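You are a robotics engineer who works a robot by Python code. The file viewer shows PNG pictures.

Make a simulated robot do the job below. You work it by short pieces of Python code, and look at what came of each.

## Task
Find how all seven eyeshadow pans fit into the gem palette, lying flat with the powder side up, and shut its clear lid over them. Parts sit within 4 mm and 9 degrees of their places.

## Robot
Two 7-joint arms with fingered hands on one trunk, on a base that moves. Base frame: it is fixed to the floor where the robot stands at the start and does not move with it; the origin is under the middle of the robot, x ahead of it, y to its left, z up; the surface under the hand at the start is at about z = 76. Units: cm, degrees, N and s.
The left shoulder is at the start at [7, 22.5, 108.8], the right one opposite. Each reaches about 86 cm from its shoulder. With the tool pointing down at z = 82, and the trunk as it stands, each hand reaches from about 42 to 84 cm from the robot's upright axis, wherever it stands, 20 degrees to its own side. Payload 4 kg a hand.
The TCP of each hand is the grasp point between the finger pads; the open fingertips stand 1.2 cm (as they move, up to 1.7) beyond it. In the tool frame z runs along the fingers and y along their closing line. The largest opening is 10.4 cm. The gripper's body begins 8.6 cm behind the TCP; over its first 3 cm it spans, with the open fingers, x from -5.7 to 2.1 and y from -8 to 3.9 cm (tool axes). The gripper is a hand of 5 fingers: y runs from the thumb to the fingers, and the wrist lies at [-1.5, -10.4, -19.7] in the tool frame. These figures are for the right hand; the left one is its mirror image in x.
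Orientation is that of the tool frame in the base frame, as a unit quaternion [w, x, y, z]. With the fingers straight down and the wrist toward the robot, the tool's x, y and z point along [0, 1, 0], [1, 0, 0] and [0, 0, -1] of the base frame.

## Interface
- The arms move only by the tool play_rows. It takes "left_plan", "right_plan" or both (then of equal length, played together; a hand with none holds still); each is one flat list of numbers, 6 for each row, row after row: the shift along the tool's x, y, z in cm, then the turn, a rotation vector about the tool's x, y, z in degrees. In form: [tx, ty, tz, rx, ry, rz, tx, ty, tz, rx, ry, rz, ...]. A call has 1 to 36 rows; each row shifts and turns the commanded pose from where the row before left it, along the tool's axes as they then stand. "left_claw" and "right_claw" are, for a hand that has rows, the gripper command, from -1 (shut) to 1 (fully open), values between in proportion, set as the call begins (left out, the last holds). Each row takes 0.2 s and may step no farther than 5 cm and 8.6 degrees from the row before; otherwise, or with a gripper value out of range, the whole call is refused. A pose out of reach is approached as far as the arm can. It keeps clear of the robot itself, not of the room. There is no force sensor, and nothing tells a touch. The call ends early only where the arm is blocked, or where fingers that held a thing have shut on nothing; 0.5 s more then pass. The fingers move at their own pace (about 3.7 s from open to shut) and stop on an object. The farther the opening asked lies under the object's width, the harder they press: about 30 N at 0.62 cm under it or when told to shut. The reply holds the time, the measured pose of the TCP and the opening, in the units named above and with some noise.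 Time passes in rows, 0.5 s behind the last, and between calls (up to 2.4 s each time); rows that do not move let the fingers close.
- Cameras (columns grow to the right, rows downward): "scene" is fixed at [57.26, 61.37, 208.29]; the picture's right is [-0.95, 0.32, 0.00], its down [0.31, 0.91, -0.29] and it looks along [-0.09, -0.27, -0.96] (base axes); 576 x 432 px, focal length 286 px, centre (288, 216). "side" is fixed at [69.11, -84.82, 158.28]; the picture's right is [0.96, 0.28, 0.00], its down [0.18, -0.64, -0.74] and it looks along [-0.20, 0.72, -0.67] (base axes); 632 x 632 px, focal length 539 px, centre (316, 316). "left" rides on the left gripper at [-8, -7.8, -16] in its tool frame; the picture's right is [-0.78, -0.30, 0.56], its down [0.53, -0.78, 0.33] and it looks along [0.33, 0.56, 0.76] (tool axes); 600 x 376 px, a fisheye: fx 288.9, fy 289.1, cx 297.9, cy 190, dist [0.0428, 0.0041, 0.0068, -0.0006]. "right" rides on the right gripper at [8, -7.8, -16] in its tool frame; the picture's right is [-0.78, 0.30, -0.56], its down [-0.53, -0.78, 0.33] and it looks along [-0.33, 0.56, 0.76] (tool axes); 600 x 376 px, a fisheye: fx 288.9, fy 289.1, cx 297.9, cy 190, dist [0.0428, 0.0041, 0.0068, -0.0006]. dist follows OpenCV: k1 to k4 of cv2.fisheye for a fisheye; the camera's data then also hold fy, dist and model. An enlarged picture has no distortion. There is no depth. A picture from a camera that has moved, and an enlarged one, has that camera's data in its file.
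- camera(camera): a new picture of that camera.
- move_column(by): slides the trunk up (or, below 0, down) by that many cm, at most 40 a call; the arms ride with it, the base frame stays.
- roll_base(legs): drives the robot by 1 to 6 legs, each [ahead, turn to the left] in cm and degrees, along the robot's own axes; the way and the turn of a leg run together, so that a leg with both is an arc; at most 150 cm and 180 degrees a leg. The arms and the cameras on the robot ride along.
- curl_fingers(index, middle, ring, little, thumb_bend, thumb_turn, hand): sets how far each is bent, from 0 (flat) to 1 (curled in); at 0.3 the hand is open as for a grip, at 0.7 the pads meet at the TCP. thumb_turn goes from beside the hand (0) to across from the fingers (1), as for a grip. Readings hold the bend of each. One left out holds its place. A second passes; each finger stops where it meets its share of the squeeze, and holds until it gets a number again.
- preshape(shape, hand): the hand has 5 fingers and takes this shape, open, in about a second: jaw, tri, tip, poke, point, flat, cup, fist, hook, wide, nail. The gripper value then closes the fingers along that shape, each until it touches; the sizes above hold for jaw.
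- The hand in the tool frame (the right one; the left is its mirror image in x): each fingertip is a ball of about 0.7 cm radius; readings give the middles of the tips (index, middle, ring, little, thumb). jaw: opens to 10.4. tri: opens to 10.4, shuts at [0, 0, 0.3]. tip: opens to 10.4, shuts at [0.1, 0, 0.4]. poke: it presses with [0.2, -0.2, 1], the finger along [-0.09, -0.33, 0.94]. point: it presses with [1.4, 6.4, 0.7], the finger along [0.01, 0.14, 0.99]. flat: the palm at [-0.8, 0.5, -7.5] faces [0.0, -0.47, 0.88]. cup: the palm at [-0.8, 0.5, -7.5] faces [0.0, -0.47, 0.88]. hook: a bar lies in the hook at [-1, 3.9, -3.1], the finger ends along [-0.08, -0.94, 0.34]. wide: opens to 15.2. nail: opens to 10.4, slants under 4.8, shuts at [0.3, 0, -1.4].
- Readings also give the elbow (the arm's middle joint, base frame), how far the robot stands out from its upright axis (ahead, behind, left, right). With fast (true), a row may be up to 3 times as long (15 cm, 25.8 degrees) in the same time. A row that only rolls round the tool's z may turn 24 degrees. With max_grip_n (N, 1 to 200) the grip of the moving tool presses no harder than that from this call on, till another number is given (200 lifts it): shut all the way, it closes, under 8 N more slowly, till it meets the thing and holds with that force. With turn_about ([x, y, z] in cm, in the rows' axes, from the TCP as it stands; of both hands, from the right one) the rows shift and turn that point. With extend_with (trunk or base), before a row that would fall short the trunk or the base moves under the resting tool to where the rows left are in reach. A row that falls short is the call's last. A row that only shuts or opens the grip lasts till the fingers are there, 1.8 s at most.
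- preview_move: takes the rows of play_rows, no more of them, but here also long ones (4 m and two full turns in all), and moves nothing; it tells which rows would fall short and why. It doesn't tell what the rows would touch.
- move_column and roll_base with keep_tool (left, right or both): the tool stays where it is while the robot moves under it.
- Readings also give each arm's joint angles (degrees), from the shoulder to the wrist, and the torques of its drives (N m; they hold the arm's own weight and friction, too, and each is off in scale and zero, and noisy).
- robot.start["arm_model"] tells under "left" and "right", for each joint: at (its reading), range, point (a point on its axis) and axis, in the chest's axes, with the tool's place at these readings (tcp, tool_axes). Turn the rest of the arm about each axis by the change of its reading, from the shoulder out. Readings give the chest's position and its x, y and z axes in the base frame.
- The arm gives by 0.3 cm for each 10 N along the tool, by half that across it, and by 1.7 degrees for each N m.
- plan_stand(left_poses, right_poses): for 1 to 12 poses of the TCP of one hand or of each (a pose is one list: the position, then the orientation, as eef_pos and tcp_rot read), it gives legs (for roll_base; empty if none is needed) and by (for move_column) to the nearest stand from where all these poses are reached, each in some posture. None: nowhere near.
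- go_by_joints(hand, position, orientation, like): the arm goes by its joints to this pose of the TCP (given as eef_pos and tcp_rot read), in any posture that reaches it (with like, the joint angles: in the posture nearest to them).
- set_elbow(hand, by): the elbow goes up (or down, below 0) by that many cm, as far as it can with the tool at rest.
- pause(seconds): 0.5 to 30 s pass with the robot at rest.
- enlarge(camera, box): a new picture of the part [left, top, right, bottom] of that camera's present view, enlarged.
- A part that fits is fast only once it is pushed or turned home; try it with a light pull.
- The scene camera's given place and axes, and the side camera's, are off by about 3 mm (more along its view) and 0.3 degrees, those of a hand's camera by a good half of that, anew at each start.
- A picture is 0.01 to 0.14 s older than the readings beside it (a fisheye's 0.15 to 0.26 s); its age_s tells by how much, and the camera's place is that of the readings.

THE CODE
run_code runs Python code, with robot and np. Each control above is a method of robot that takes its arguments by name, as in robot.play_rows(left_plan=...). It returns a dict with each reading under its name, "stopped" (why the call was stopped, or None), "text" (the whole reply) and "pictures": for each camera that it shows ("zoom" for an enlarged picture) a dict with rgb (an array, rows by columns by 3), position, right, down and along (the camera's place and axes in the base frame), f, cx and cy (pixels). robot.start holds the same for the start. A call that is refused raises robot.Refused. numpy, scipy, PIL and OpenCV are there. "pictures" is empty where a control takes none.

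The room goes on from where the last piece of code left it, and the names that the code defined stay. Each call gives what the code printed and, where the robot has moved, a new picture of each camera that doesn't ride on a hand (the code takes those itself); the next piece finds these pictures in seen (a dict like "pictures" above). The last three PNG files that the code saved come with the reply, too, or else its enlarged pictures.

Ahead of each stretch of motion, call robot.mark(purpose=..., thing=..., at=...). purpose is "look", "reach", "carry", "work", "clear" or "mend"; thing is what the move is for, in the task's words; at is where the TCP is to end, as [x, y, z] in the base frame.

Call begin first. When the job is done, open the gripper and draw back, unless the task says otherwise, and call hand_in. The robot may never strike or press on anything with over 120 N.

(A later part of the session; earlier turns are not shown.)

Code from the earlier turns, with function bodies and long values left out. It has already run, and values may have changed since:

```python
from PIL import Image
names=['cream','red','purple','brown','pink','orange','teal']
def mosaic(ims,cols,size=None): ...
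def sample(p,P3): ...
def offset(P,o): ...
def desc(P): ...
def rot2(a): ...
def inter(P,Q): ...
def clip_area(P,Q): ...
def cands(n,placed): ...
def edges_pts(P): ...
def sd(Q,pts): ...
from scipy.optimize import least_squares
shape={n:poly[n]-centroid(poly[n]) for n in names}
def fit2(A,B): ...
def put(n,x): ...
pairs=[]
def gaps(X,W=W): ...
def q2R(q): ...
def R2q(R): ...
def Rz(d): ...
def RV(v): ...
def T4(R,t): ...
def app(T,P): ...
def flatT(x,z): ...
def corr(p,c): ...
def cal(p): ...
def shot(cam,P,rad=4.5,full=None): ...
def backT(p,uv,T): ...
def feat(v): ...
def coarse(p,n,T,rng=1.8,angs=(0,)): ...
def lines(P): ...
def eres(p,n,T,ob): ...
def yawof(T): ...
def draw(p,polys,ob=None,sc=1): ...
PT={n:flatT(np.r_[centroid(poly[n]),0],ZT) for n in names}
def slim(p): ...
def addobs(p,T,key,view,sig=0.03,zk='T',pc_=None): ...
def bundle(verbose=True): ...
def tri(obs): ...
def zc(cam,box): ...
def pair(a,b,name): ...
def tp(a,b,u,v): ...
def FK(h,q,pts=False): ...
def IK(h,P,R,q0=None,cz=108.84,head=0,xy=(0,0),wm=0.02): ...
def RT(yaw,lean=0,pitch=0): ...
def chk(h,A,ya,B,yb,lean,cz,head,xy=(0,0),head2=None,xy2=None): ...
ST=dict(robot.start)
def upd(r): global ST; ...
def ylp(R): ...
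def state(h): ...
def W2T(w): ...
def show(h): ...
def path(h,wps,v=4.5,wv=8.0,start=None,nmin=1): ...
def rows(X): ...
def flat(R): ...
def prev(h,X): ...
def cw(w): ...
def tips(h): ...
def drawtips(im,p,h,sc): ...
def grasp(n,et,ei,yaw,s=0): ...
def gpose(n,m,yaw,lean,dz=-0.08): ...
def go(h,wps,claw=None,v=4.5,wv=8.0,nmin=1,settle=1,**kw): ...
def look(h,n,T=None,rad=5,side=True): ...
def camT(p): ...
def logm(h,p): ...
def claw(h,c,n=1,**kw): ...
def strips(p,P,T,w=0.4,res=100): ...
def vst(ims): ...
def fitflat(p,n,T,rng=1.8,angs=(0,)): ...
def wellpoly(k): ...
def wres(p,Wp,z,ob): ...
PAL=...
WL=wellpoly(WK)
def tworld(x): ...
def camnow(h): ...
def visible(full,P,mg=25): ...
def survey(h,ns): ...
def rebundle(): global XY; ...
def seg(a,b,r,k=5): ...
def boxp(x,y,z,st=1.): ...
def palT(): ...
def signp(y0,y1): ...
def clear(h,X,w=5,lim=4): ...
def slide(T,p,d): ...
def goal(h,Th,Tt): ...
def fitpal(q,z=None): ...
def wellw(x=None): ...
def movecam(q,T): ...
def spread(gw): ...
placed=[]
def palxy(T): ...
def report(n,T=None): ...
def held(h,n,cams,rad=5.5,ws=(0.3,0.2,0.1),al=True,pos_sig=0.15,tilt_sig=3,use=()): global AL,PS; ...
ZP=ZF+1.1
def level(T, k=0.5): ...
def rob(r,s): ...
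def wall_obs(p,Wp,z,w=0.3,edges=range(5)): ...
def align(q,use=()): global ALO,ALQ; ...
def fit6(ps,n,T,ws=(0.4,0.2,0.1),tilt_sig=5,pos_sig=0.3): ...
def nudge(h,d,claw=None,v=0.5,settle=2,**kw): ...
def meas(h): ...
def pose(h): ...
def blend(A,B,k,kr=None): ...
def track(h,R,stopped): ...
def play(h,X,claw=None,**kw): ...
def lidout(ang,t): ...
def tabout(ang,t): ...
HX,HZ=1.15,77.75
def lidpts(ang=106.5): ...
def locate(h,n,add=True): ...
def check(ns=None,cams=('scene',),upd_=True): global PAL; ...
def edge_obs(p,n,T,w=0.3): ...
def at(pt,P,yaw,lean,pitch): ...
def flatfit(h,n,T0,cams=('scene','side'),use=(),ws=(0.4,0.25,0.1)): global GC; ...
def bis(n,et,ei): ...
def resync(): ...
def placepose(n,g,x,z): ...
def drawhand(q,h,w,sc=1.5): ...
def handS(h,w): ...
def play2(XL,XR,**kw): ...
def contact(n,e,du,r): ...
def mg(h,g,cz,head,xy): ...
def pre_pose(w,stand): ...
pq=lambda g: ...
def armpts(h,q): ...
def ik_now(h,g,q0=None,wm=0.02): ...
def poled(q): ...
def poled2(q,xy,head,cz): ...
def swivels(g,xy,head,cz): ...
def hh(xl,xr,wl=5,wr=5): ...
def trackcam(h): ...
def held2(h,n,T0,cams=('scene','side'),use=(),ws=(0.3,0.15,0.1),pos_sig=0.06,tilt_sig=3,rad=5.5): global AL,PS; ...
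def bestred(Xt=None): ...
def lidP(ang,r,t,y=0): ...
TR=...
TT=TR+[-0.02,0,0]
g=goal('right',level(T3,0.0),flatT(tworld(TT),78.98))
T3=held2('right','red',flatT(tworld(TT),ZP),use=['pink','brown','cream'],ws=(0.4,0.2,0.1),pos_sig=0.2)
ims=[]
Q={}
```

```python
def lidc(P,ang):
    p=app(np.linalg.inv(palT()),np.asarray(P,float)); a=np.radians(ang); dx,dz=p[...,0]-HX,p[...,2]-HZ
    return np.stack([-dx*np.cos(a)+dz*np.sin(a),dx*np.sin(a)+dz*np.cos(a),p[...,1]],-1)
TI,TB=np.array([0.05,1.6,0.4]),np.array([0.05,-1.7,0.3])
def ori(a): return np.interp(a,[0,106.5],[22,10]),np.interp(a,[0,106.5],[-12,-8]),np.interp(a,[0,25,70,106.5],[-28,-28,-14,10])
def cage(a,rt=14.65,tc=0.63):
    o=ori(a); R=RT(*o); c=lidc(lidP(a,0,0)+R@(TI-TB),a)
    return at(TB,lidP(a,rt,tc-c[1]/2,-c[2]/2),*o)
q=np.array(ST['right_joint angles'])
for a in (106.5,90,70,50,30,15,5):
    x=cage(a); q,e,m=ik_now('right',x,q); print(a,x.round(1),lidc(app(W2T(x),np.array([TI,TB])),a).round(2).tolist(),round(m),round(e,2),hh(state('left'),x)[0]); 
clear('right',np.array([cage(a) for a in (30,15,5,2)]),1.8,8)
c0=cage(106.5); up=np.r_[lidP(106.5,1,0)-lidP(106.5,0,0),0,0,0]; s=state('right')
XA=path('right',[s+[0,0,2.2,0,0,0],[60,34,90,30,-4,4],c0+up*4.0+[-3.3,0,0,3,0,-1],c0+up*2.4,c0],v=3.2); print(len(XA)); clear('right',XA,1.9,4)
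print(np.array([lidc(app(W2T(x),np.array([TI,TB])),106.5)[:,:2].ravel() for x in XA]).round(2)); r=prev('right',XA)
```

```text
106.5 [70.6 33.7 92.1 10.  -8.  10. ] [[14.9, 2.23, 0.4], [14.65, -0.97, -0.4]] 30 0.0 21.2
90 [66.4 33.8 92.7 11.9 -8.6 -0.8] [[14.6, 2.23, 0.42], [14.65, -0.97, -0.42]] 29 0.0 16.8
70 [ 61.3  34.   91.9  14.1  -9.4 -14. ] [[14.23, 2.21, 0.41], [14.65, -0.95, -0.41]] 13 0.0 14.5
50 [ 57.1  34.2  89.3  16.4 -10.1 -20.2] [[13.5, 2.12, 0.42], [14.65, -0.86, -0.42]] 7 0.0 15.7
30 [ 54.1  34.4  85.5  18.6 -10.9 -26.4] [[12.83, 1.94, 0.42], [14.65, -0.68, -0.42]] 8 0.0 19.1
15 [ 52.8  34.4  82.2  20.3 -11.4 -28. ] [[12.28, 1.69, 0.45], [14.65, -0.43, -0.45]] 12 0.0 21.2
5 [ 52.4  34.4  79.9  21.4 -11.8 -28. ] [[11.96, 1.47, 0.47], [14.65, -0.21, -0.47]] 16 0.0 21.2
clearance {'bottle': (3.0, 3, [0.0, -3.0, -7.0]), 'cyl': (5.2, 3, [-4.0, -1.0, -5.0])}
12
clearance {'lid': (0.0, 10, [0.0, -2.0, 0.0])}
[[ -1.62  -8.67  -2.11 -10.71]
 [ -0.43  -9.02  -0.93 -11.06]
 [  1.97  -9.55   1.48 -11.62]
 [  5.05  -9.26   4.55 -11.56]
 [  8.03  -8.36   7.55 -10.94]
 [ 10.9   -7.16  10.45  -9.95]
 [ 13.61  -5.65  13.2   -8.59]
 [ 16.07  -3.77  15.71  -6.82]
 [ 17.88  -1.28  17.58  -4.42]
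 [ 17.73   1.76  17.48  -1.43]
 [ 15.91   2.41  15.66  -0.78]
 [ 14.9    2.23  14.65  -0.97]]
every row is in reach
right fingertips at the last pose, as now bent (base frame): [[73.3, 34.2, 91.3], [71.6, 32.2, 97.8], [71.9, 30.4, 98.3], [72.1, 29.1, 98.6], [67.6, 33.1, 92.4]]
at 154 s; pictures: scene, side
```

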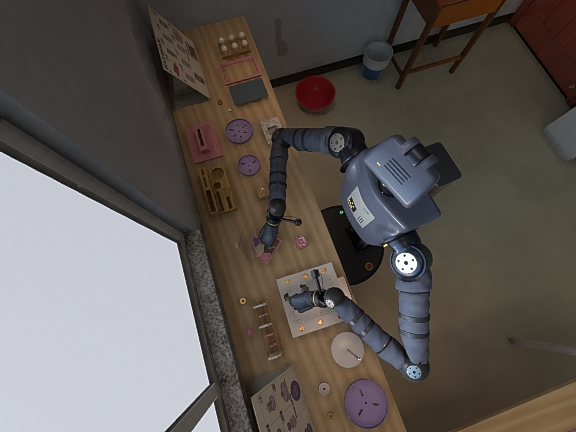

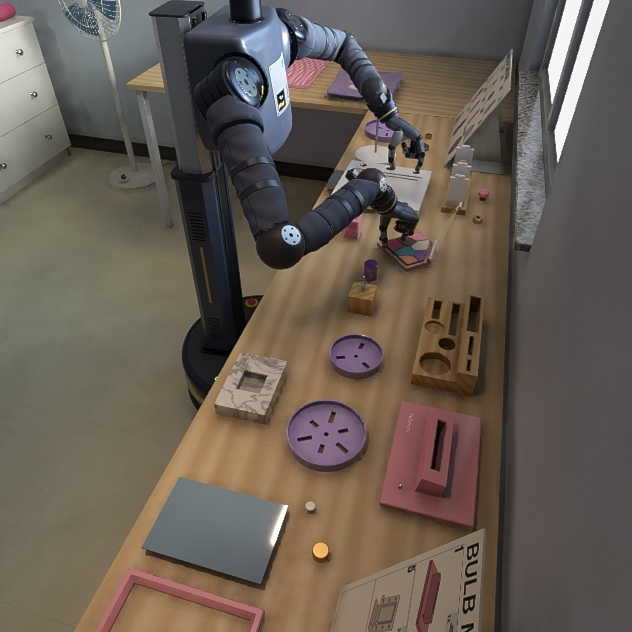

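```python
c0=cage(106.5,14.4)
XA=path('right',[s+[0,0,2.2,0,0,0],[60,34,90,30,-4,4],c0+up*4.2+[-3.3,0,0,3,0,-1],c0+up*2.7,c0],v=2.8)
robot.mark(purpose='reach',thing='clear lid of the palette',at=c0[:3].tolist())
play('right',np.vstack([XA,XA[-1:]]),claw=cw(1.8))
def lidlook(a,rad=5,big=True):
    ims=[]
    for c in ('side','right','scene'):
        q=cal(shot(c,lidP(a,13.5,0.6),rad)); ims.append(drawtips(draw(q,[tabout(a,0.42),tabout(a,0.85)],None,1.5),q,'right',1.5))
    if big:
        for c in ('side','right','scene'):
            q=cal(shot(c,np.r_[PAL[:2]-[4.5,0],79],10)); ims.append(draw(q,[app(PT[k],shape[k]) for k in placed],None,1.5))
    Image.fromarray(mosaic(ims,3,(660,660))).save('a.png')
    print('tips (r,t,y)',lidc(app(pose('right'),np.array(ST['right_fingertips'])[[0,4]]),a).round(2).tolist())
lidlook(106.5)
for n in placed:
    T,obs=fit6([cal(shot(c,PT[n][:3,3],4)) for c in ('side','right')],n,PT[n],(0.2,0.1),pos_sig=0.3)
```

```text
right [70.54 33.65 91.91  9.96 -8.02 10.03] w 1.67 tips [-0.08, 1.66, 0.39] [0.09, -1.7, 0.32] q [56.9, 30.3, -54.0, 97.2, 47.8, -85.0, 48.1] chest [12.08, 38.81, 118.42] t 157.3
tips (r,t,y) [[14.74, 2.29, 0.29], [14.47, -1.0, -0.36]]
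fit cream [62.863 35.804 77.746] yaw -177.05 normal [ 1.9 -1.5] d -0.021 res [('side', 0.018, [28, 0, 20, 22, 0, 21]), ('right', 0.006, [28, 2, 20, 22, 13, 22])]
fit purple [63.217 31.564 77.675] yaw -37.69 normal [-0.4 -1. ] d -0.007 res [('side', 0.089, [15, 17, 10, 29, 22]), ('right', 0.006, [15, 17, 10, 29, 22])]
fit pink [61.305 39.549 77.675] yaw 9.11 normal [ 1.5 -1.6] d -0.009 res [('side', 0.028, [26, 20, 27, 30]), ('right', 0.005, [26, 20, 27, 30])]
fit orange [60.568 28.772 77.712] yaw 128.44 normal [-1.2  0.2] d -0.008 res [('side', 0.036, [22, 17, 27, 29]), ('right', 0.004, [22, 17, 27, 29])]
fit brown [58.927 36.853 77.668] yaw -45.17 normal [-0.1 -0.3] d -0.008 res [('side', 0.058, [21, 22, 8, 22, 26]), ('right', 0.005, [21, 28, 8, 22, 26])]
fit teal [59.37  31.893 77.708] yaw 62.67 normal [0.8 0.5] d -0.004 res [('side', 0.036, [11, 27, 15, 13, 8, 29]), ('right', 0.007, [11, 27, 15, 13, 8, 29])]
fit red [55.821 34.182 77.651] yaw -95.68 normal [ 0. -0.] d -0.008 res [('side', 0.009, [28, 25, 35, 29]), ('right', 0.005, [28, 25, 35, 29])]
at 157 s; pictures: scene, side, a.png
```

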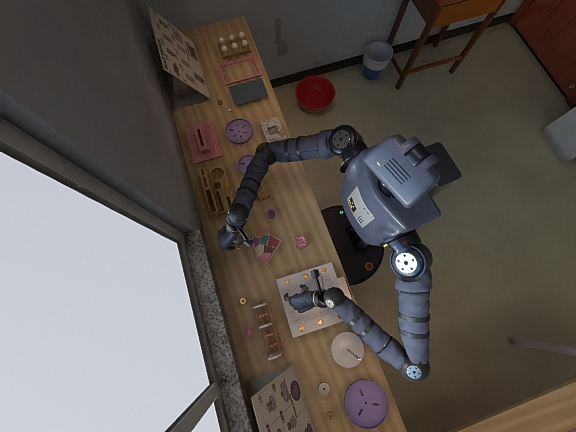

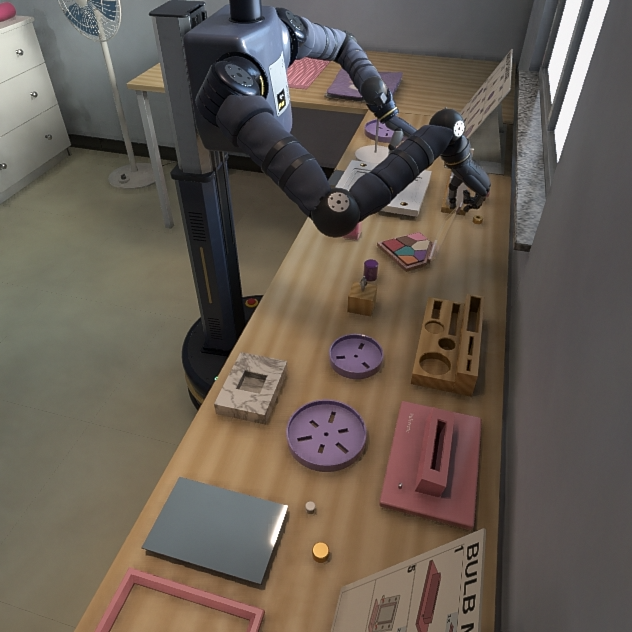

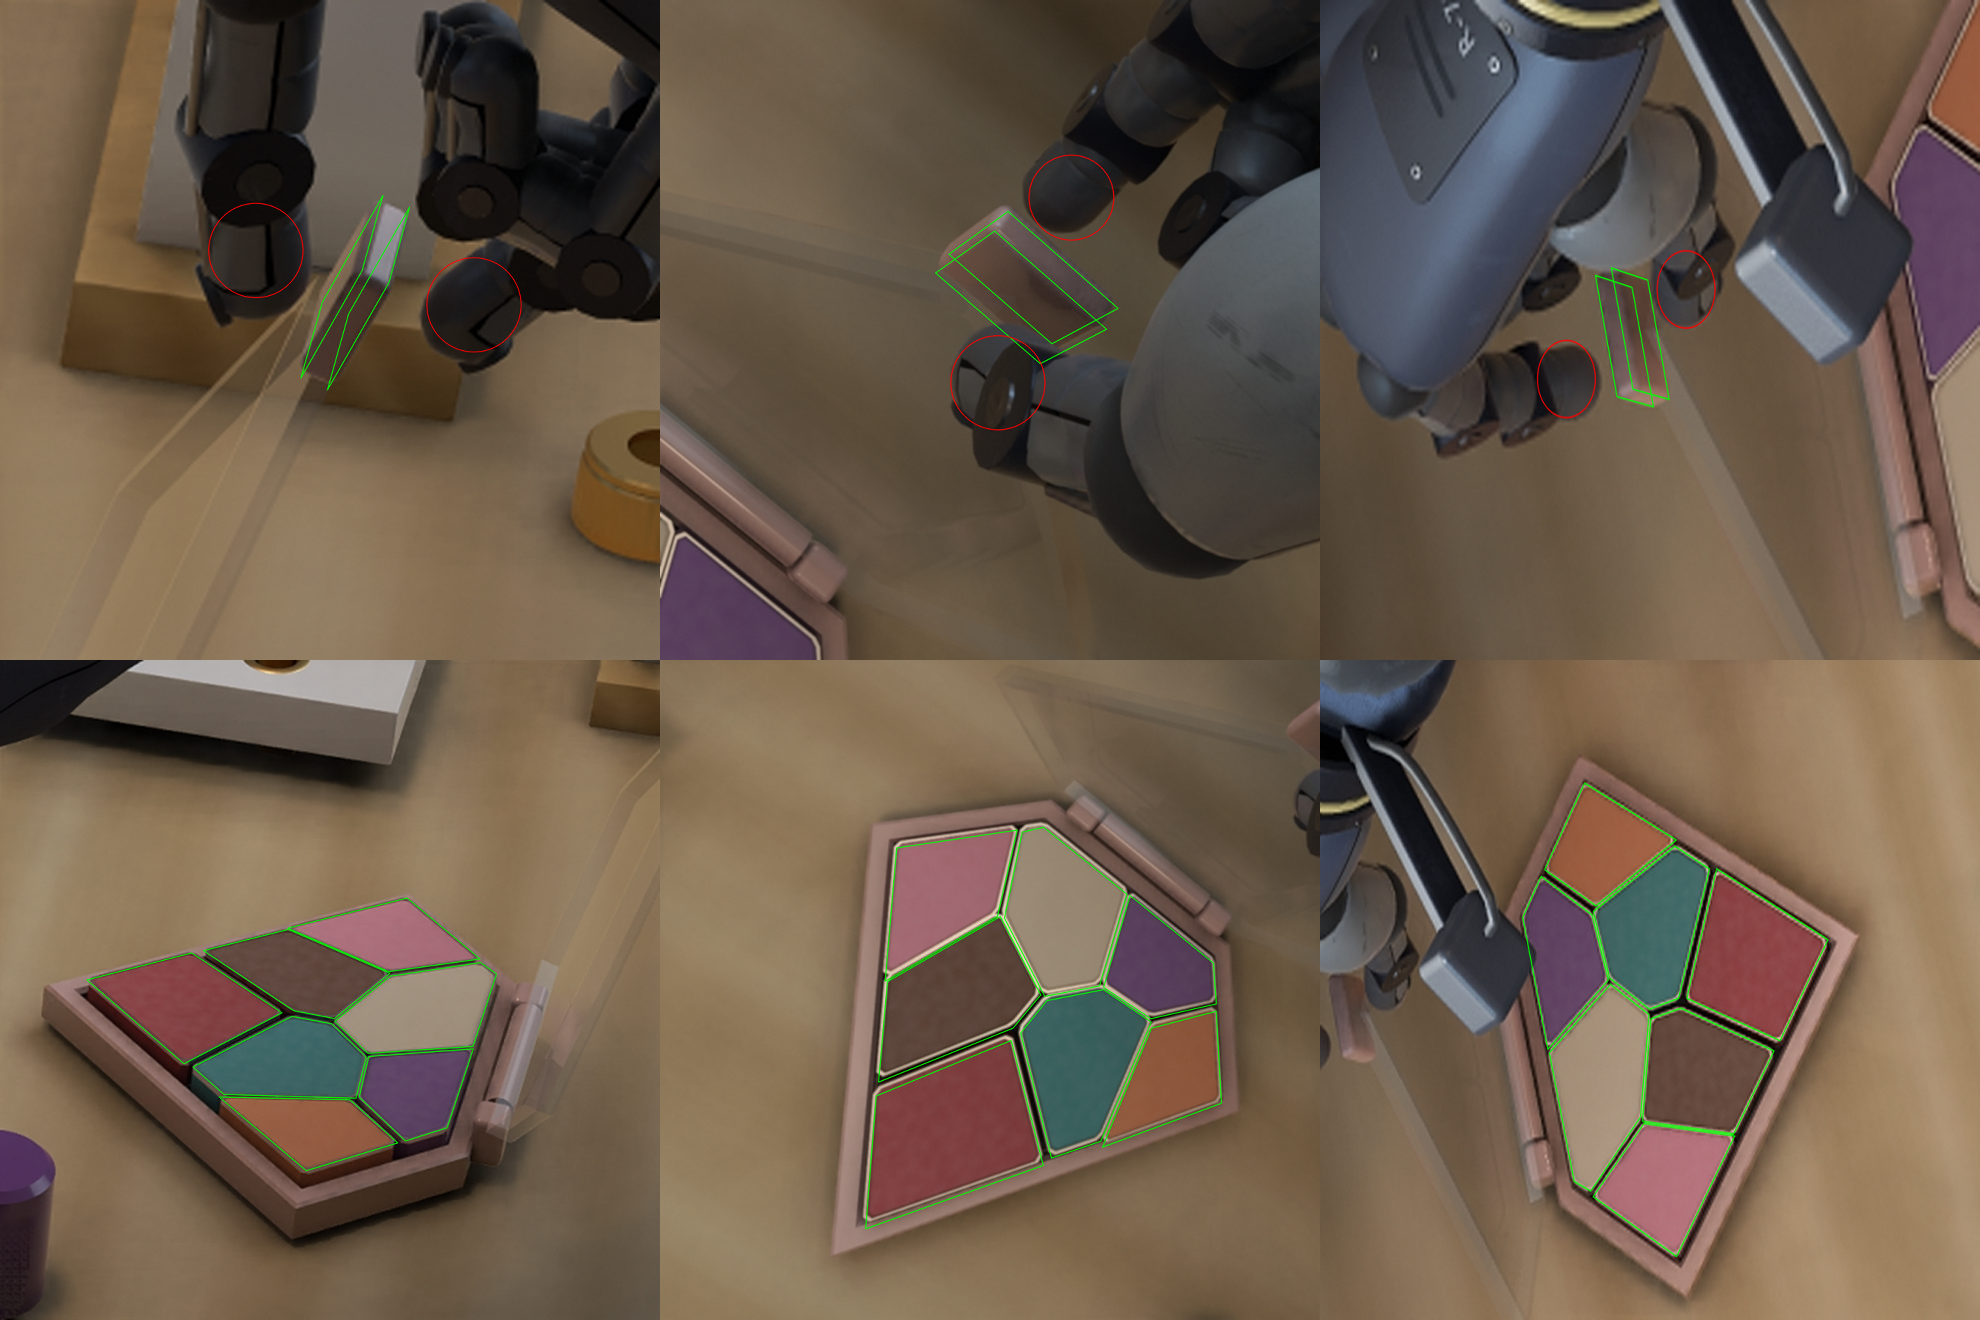

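```python
X0={k:palxy(PT[k]) for k in names}
def f(v):
    X={k:X0[k]+v[3*i:3*i+3] for i,k in enumerate(names)}
    return np.concatenate([g-(0.04+v[-1] if p[2]=='W' else 0.08+v[-2]) for p,g in zip(pairs,gaps(X,WL))])
r=least_squares(f,np.zeros(23),loss='soft_l1',f_scale=0.02); print('gap between pans, to wall',r.x[-2:].round(3),'rms',np.sqrt(np.mean(r.fun**2)).round(3))
NOM={k:X0[k]+r.x[3*i:3*i+3] for i,k in enumerate(names)}
for i,k in enumerate(names): print(k,(-r.x[3*i:3*i+2]).round(2),np.linalg.norm(r.x[3*i:3*i+2]).round(2),np.degrees(r.x[3*i+2]).round(1))
A=np.array([106.5,104,100,95,89,82,75,68,61,55,51,50])
XS=np.array([cage(a,np.interp(a,[50,106.5],[14.6,14.4])) for a in A]); XS[0]=state('right'); r=prev('right',XS)
```

```text
gap between pans, to wall [0.003 0.136] rms 0.014
cream [0.13 0.01] 0.13 0.0
red [-0.09 -0.07] 0.12 -0.3
purple [ 0.14 -0.05] 0.15 -0.0
brown [0.16 0.11] 0.19 0.1
pink [0.07 0.11] 0.14 0.1
orange [-0.01 -0.19] 0.19 -0.7
teal [ 0.15 -0.12] 0.19 0.2
every row is in reach
right fingertips at the last pose, as now bent (base frame): [[58.7, 34.6, 89.4], [55.6, 32.1, 93.2], [55.6, 30.3, 93.6], [55.6, 29.1, 94.0], [55.6, 33.9, 88.3]]
at 157 s; pictures: scene, side
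```

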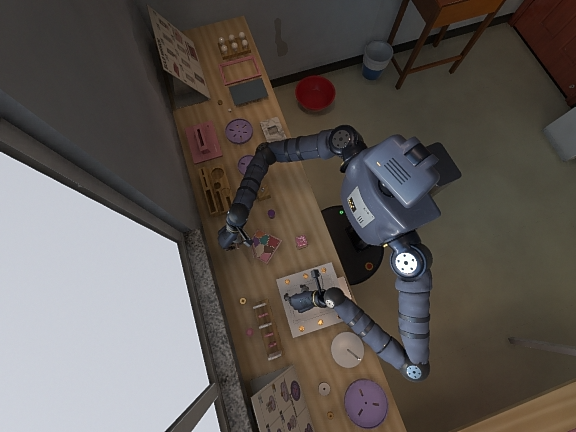

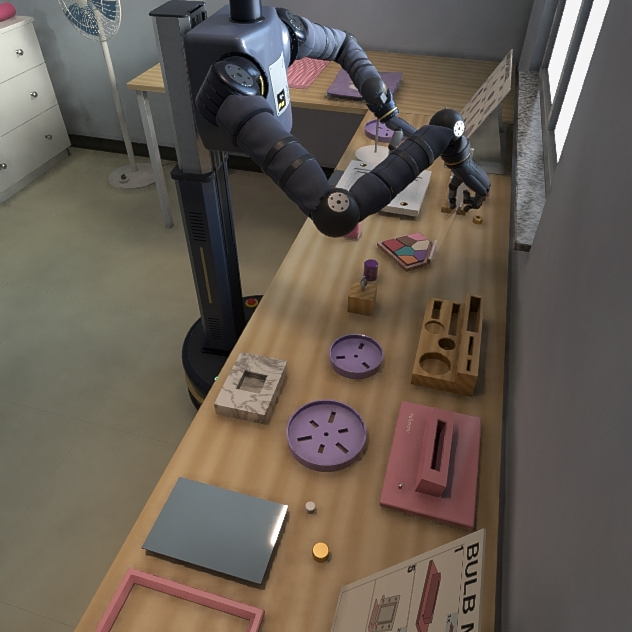

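```python
robot.mark(purpose='work',thing='clear lid of the palette',at=cage(2)[:3].tolist())
play('right',XS)
lidlook(50)
```

```text
right [ 57.09  34.21  89.21  16.42 -10.14 -20.31] w 1.67 tips [-0.08, 1.66, 0.39] [0.09, -1.7, 0.32] q [30.0, 45.9, -62.4, 136.6, -0.7, -70.8, 72.7] chest [12.14, 38.72, 118.7] t 159.8
tips (r,t,y) [[13.41, 2.15, 0.29], [14.6, -0.91, -0.41]]
at 160 s; pictures: scene, side, a.png
```

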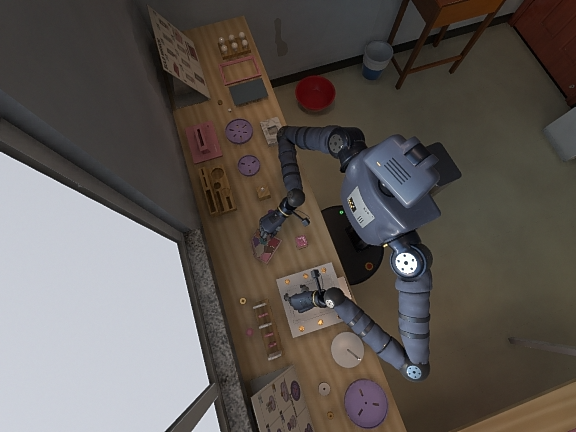

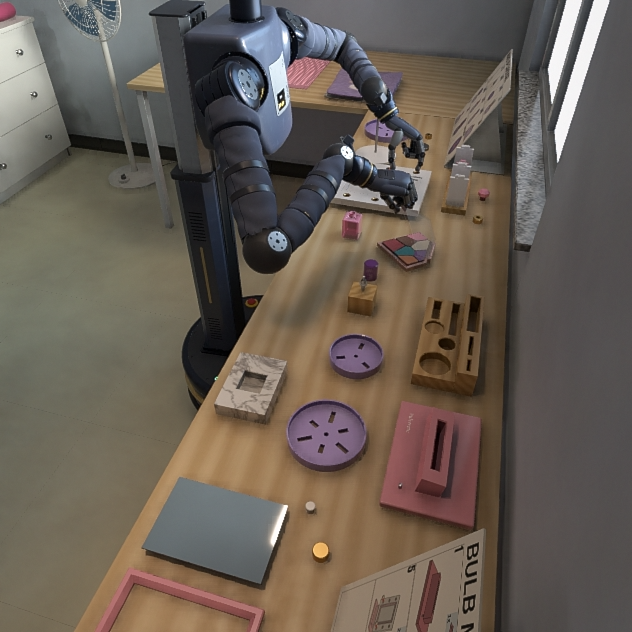

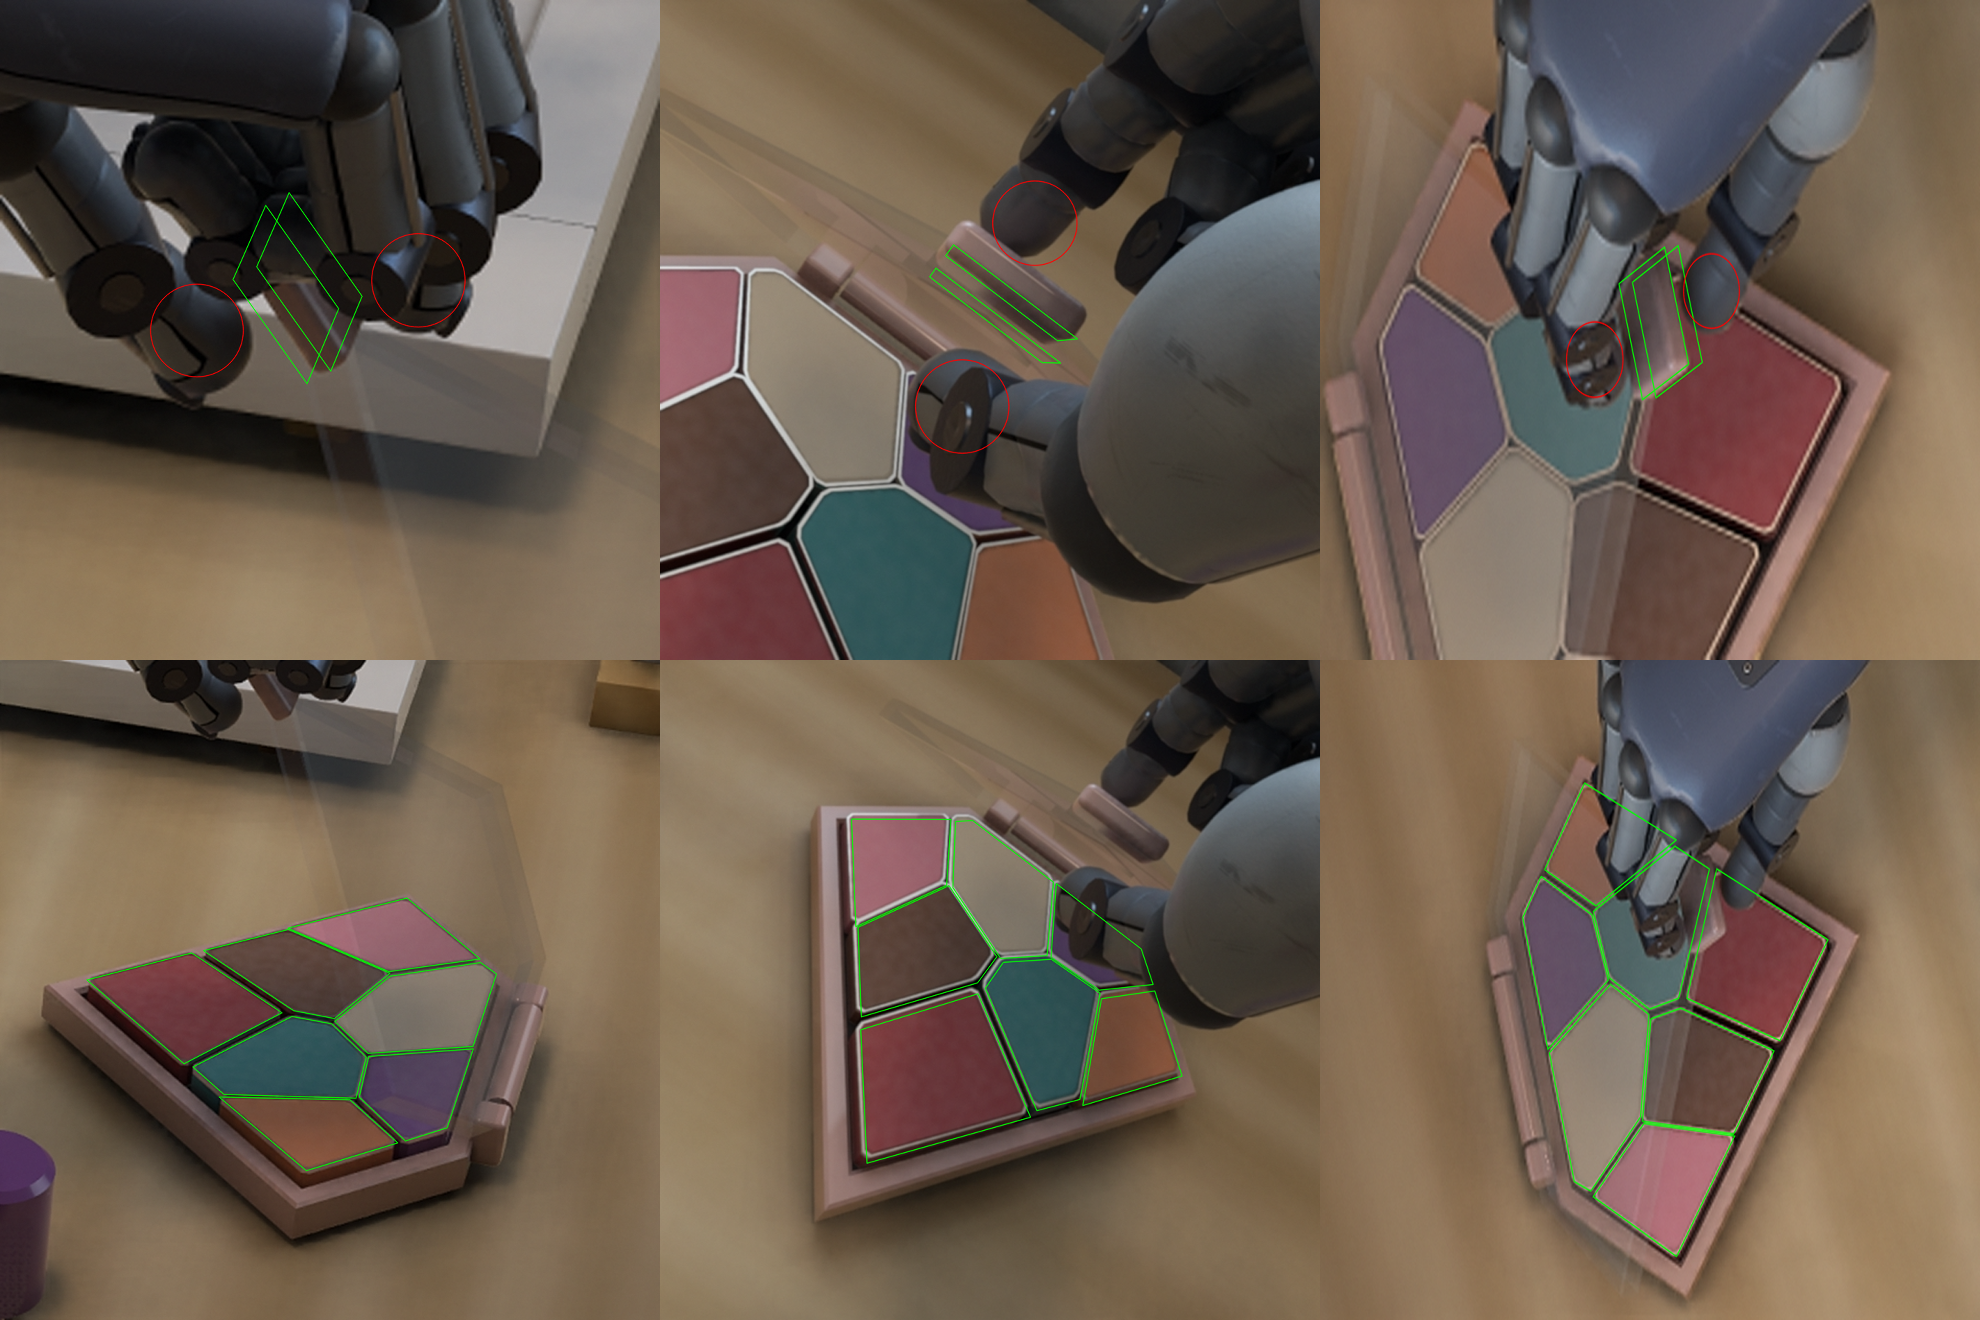

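```python
lidlook(50,4,False); r=robot.camera(camera='side'); print([k for k in r], r.get('time'))
```

```text
tips (r,t,y) [[13.41, 2.15, 0.29], [14.6, -0.91, -0.41]]
['stopped', 'text', 'taken', 'pictures'] None
at 160 s; pictures: a.png
```

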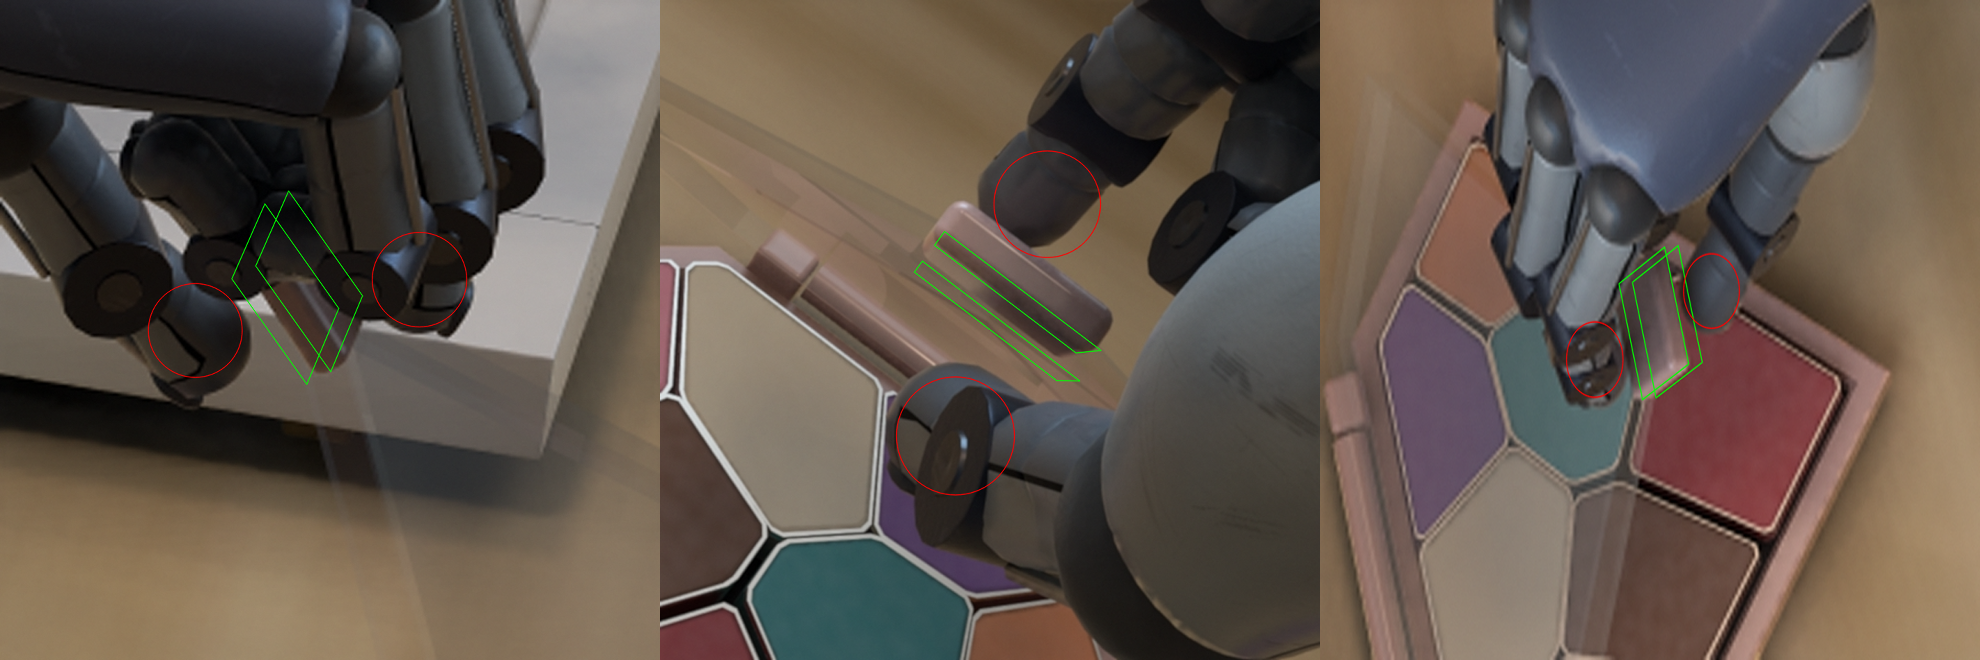

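```python
TI=np.array([-0.05,1.62,0.39]); TB=np.array([0.09,-1.7,0.32])
def ori2(a): return np.interp(a,[0,50],[22,16.4]),np.interp(a,[0,50],[-12,-10.1]),np.interp(a,[0,12,33,50],[-26,-28,-29,-20.3])
def push(a): return at(TI,lidP(a,np.interp(a,[0,40,50],[13.75,13.65,13.41]),np.interp(a,[0,40,50],[1.55,1.55,2.12]),np.interp(a,[0,50],[0,0.3])),*ori2(a))
A=[50,48,43,37,31,25,19,14,9.5,6,3.2,1.3,0.3,0,0]
XS=np.array([push(a) for a in A]); print(XS[0]-state('right')); XS[0]=state('right'); clear('right',XS[4:],1.8,6)
print(np.array([np.r_[a,lidc(app(W2T(x),TB),a),app(W2T(x),TB)] for a,x in zip(A,XS)]).round(2))
q=np.array(ST['right_joint angles'])
for x in XS: q,e,m=ik_now('right',x,q)
P=armpts('right',q); print(P.round(0)); r=prev('right',XS)
```

```text
[ 0.01781721 -0.00972753 -0.01097939 -0.01697193  0.03864193  0.0094545 ]
clearance {'bottle': (2.4, 6, [0.0, -3.0, -2.0]), 'cyl': (4.9, 9, [-4.0, -1.0, -5.0])}
[[50.   14.6  -0.91 -0.41 55.59 34.02 88.35]
 [48.   14.69 -1.   -0.42 55.11 34.03 87.99]
 [43.   14.94 -1.23 -0.44 53.92 34.07 87.03]
 [37.   15.17 -1.33 -0.45 52.77 34.11 85.82]
 [31.   15.39 -1.22 -0.48 51.87 34.13 84.63]
 [25.   15.69 -1.01 -0.55 51.03 34.09 83.47]
 [19.   15.97 -0.77 -0.62 50.33 34.06 82.22]
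 [14.   16.17 -0.55 -0.68 49.85 34.02 81.13]
 [ 9.5  16.35 -0.33 -0.74 49.49 33.98 80.13]
 [ 6.   16.48 -0.13 -0.79 49.27 33.94 79.34]
 [ 3.2  16.57  0.03 -0.83 49.12 33.91 78.7 ]
 [ 1.3  16.63  0.14 -0.85 49.04 33.88 78.27]
 [ 0.3  16.66  0.2  -0.87 49.01 33.87 78.04]
 [ 0.   16.67  0.22 -0.87 49.   33.87 77.97]
 [ 0.   16.67  0.22 -0.87 49.   33.87 77.97]]
[[ 20.  24. 119.]
 [ 21.  17. 119.]
 [ 23.   9. 112.]
 [ 29.  -7.  97.]
 [ 32.   3.  94.]
 [ 35.  23.  92.]
 [ 40.  26.  89.]]
every row is in reach
right fingertips at the last pose, as now bent (base frame): [[51.9, 34.7, 79.3], [48.8, 31.6, 82.7], [48.9, 29.8, 83.0], [48.9, 28.6, 83.3], [49.0, 33.8, 77.9]]
at 160 s; pictures: scene, side
```

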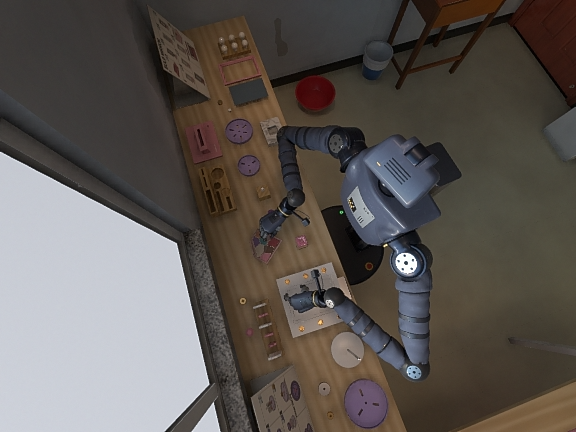

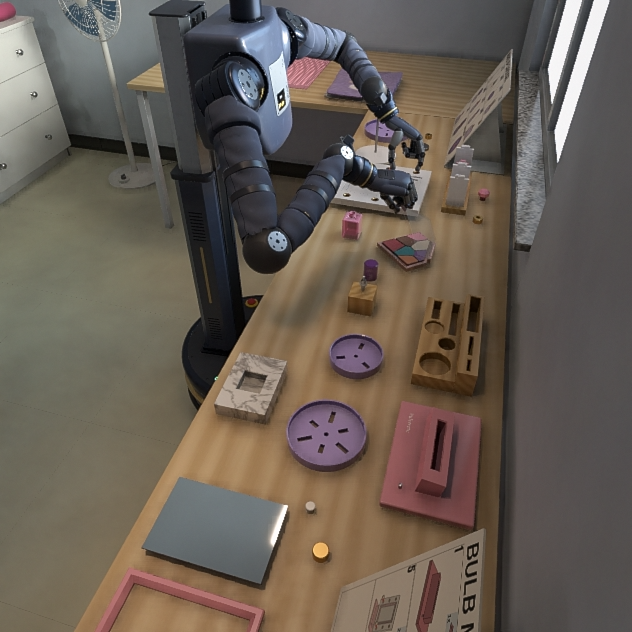

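```python
robot.mark(purpose='work',thing='clear lid of the palette',at=XS[-1][:3].tolist())
play('right',XS)
lidlook(0,4); print(ST['right_eef_pos'] if 'right_eef_pos' in ST else [k for k in ST])
```

```text
right [ 50.45  34.21  78.96  22.   -11.9  -26.1 ] w 1.66 tips [-0.08, 1.66, 0.39] [0.09, -1.7, 0.32] q [10.3, 49.1, -69.4, 128.9, -35.0, -52.0, 88.0] chest [12.28, 38.81, 118.51] t 162.7
tips (r,t,y) [[13.66, 1.56, 0.09], [16.62, 0.22, -0.77]]
[50.48, 34.28, 78.96]
at 163 s; pictures: scene, side, a.png
```

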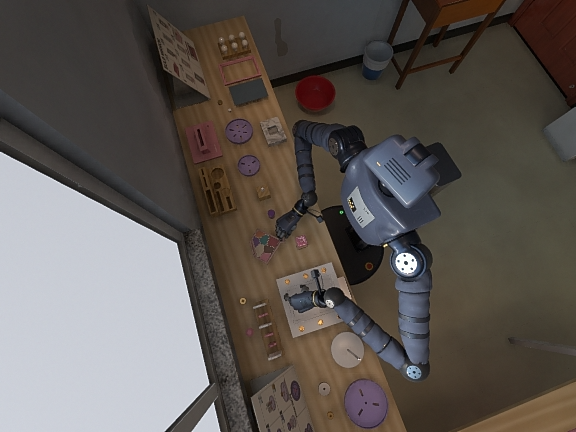

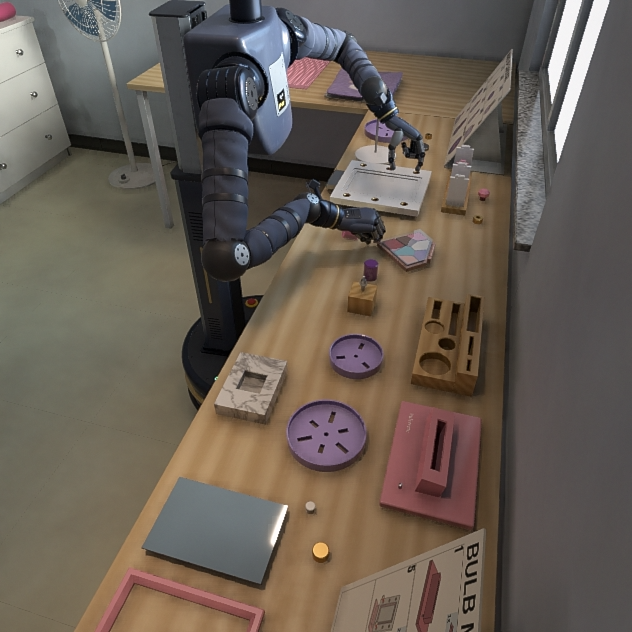

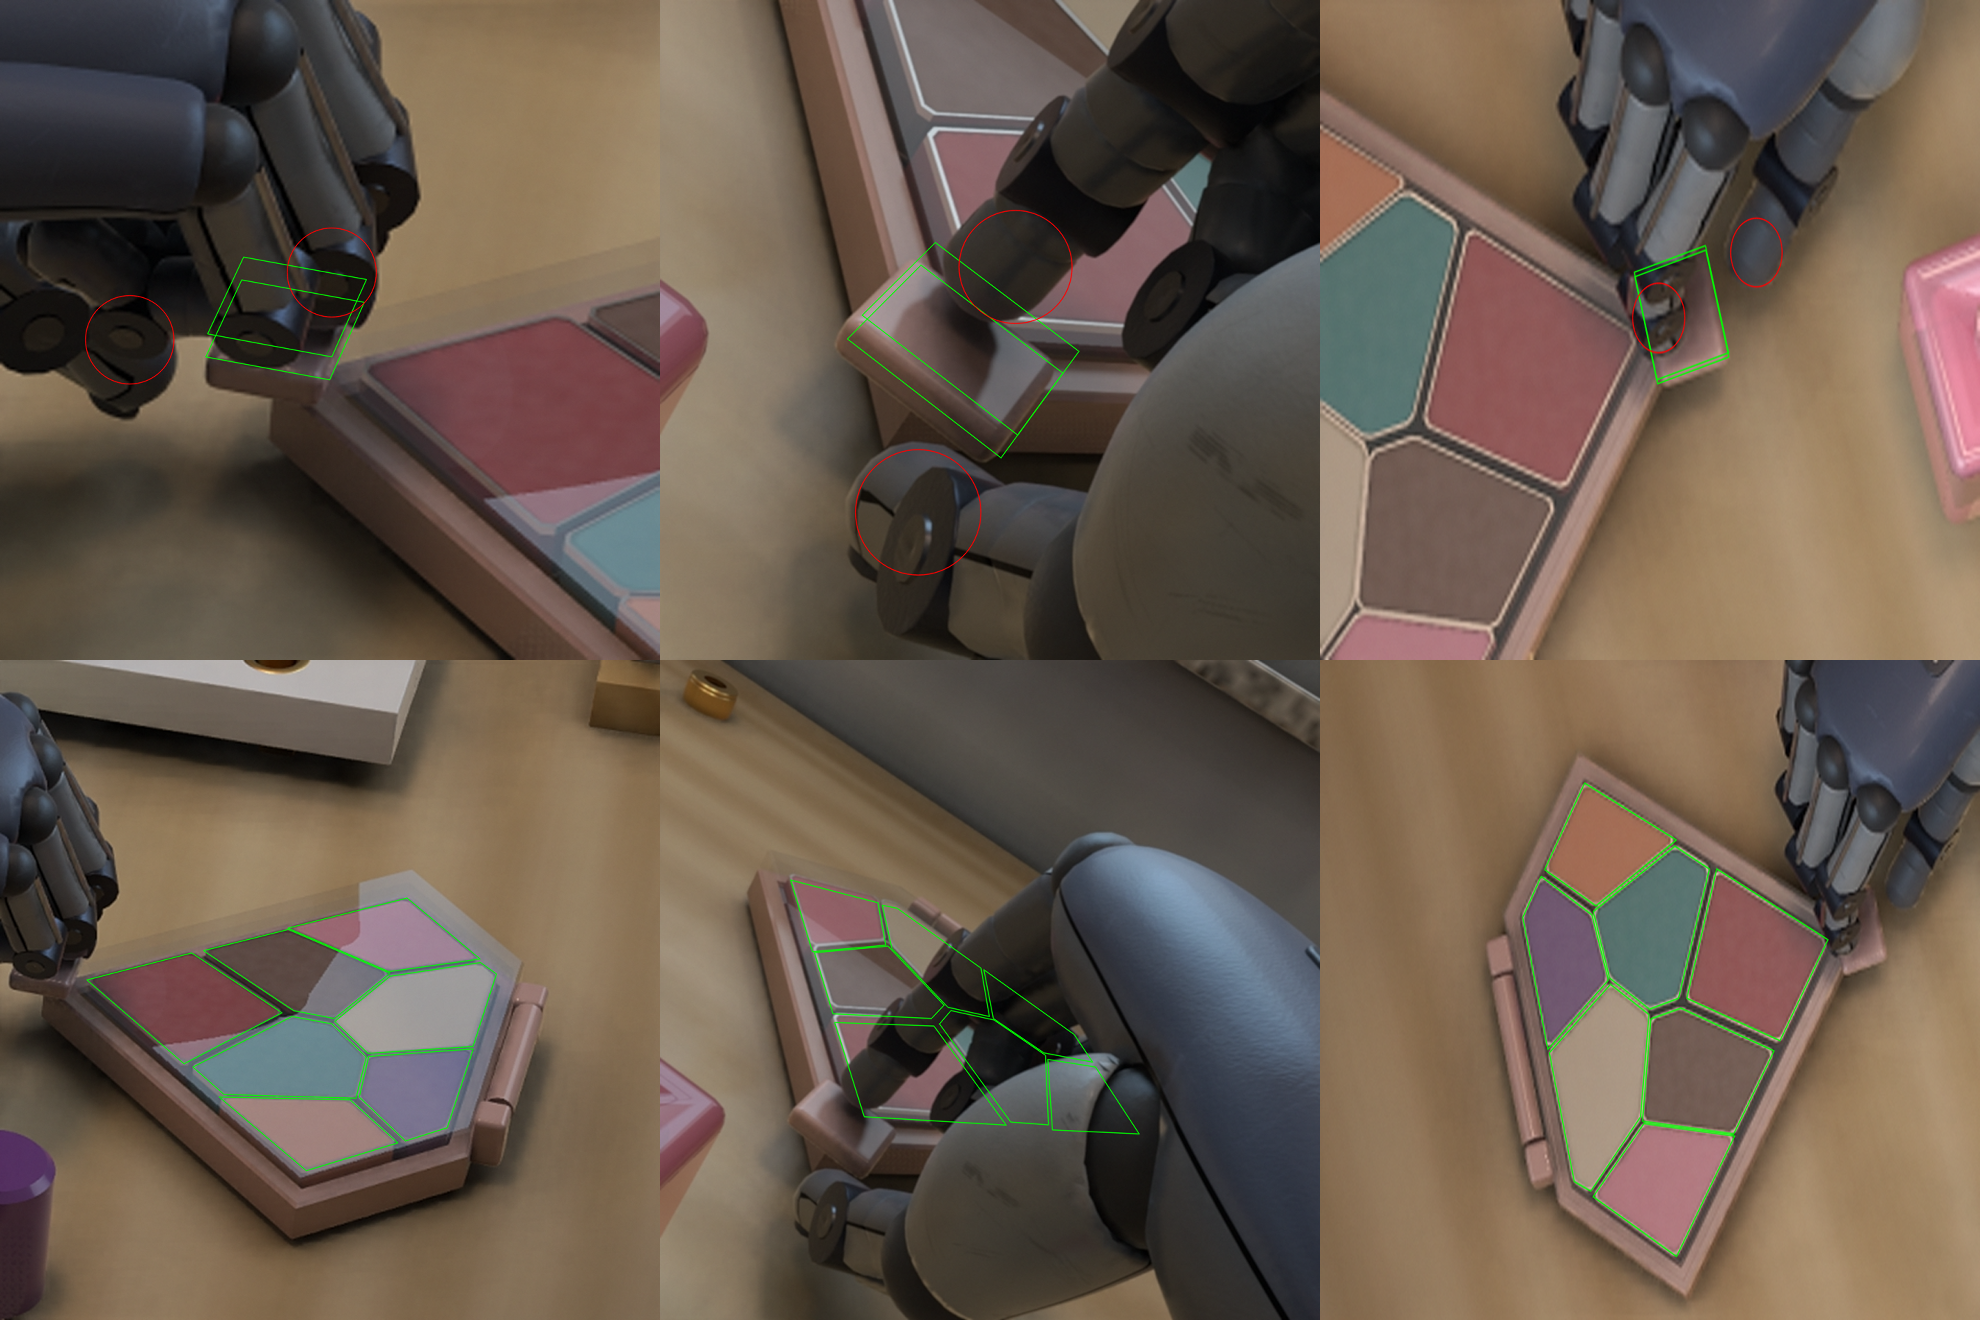

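```python
P=lidP(0,13,0)
b4=shot('side',P,3.5); tq0=np.array(ST['right_joint torques']) if 'right_joint torques' in ST else None
nudge('right',[0,0,-0.45],v=0.2,settle=2)
af=shot('side',P,3.5)
print([k for k in ST if 'torq' in k], tq0, ST.get('right_joint torques'), ST['right_eef_pos'])
h=cal(shot('right',P,3.5)); 
Image.fromarray(mosaic([draw(cal(b4),[tabout(0,0.05),tabout(0,0.48)],None,1.5),draw(cal(af),[tabout(0,0.05),tabout(0,0.48)],None,1.5),h['rgb'],shot('side',lidP(0,4.3,0,-7),5)['rgb']],2,(900,900))).save('a.png')
```

```text
right [ 50.45  34.21  78.51  22.   -11.9  -26.1 ] w 2.05 tips [-0.02, 1.67, 0.36] [0.09, -1.7, 0.32] q [10.0, 48.9, -69.2, 128.3, -35.3, -51.4, 88.6] chest [12.25, 38.81, 118.51] t 164.2
['left_joint torques', 'right_joint torques'] [ 5.53  6.05  3.73  6.39 -0.84  0.23  0.03] [3.98, 6.43, 2.03, 4.0, -0.11, 0.09, -0.05] [50.38, 34.11, 78.73]
at 164 s; pictures: scene, side, a.png
```

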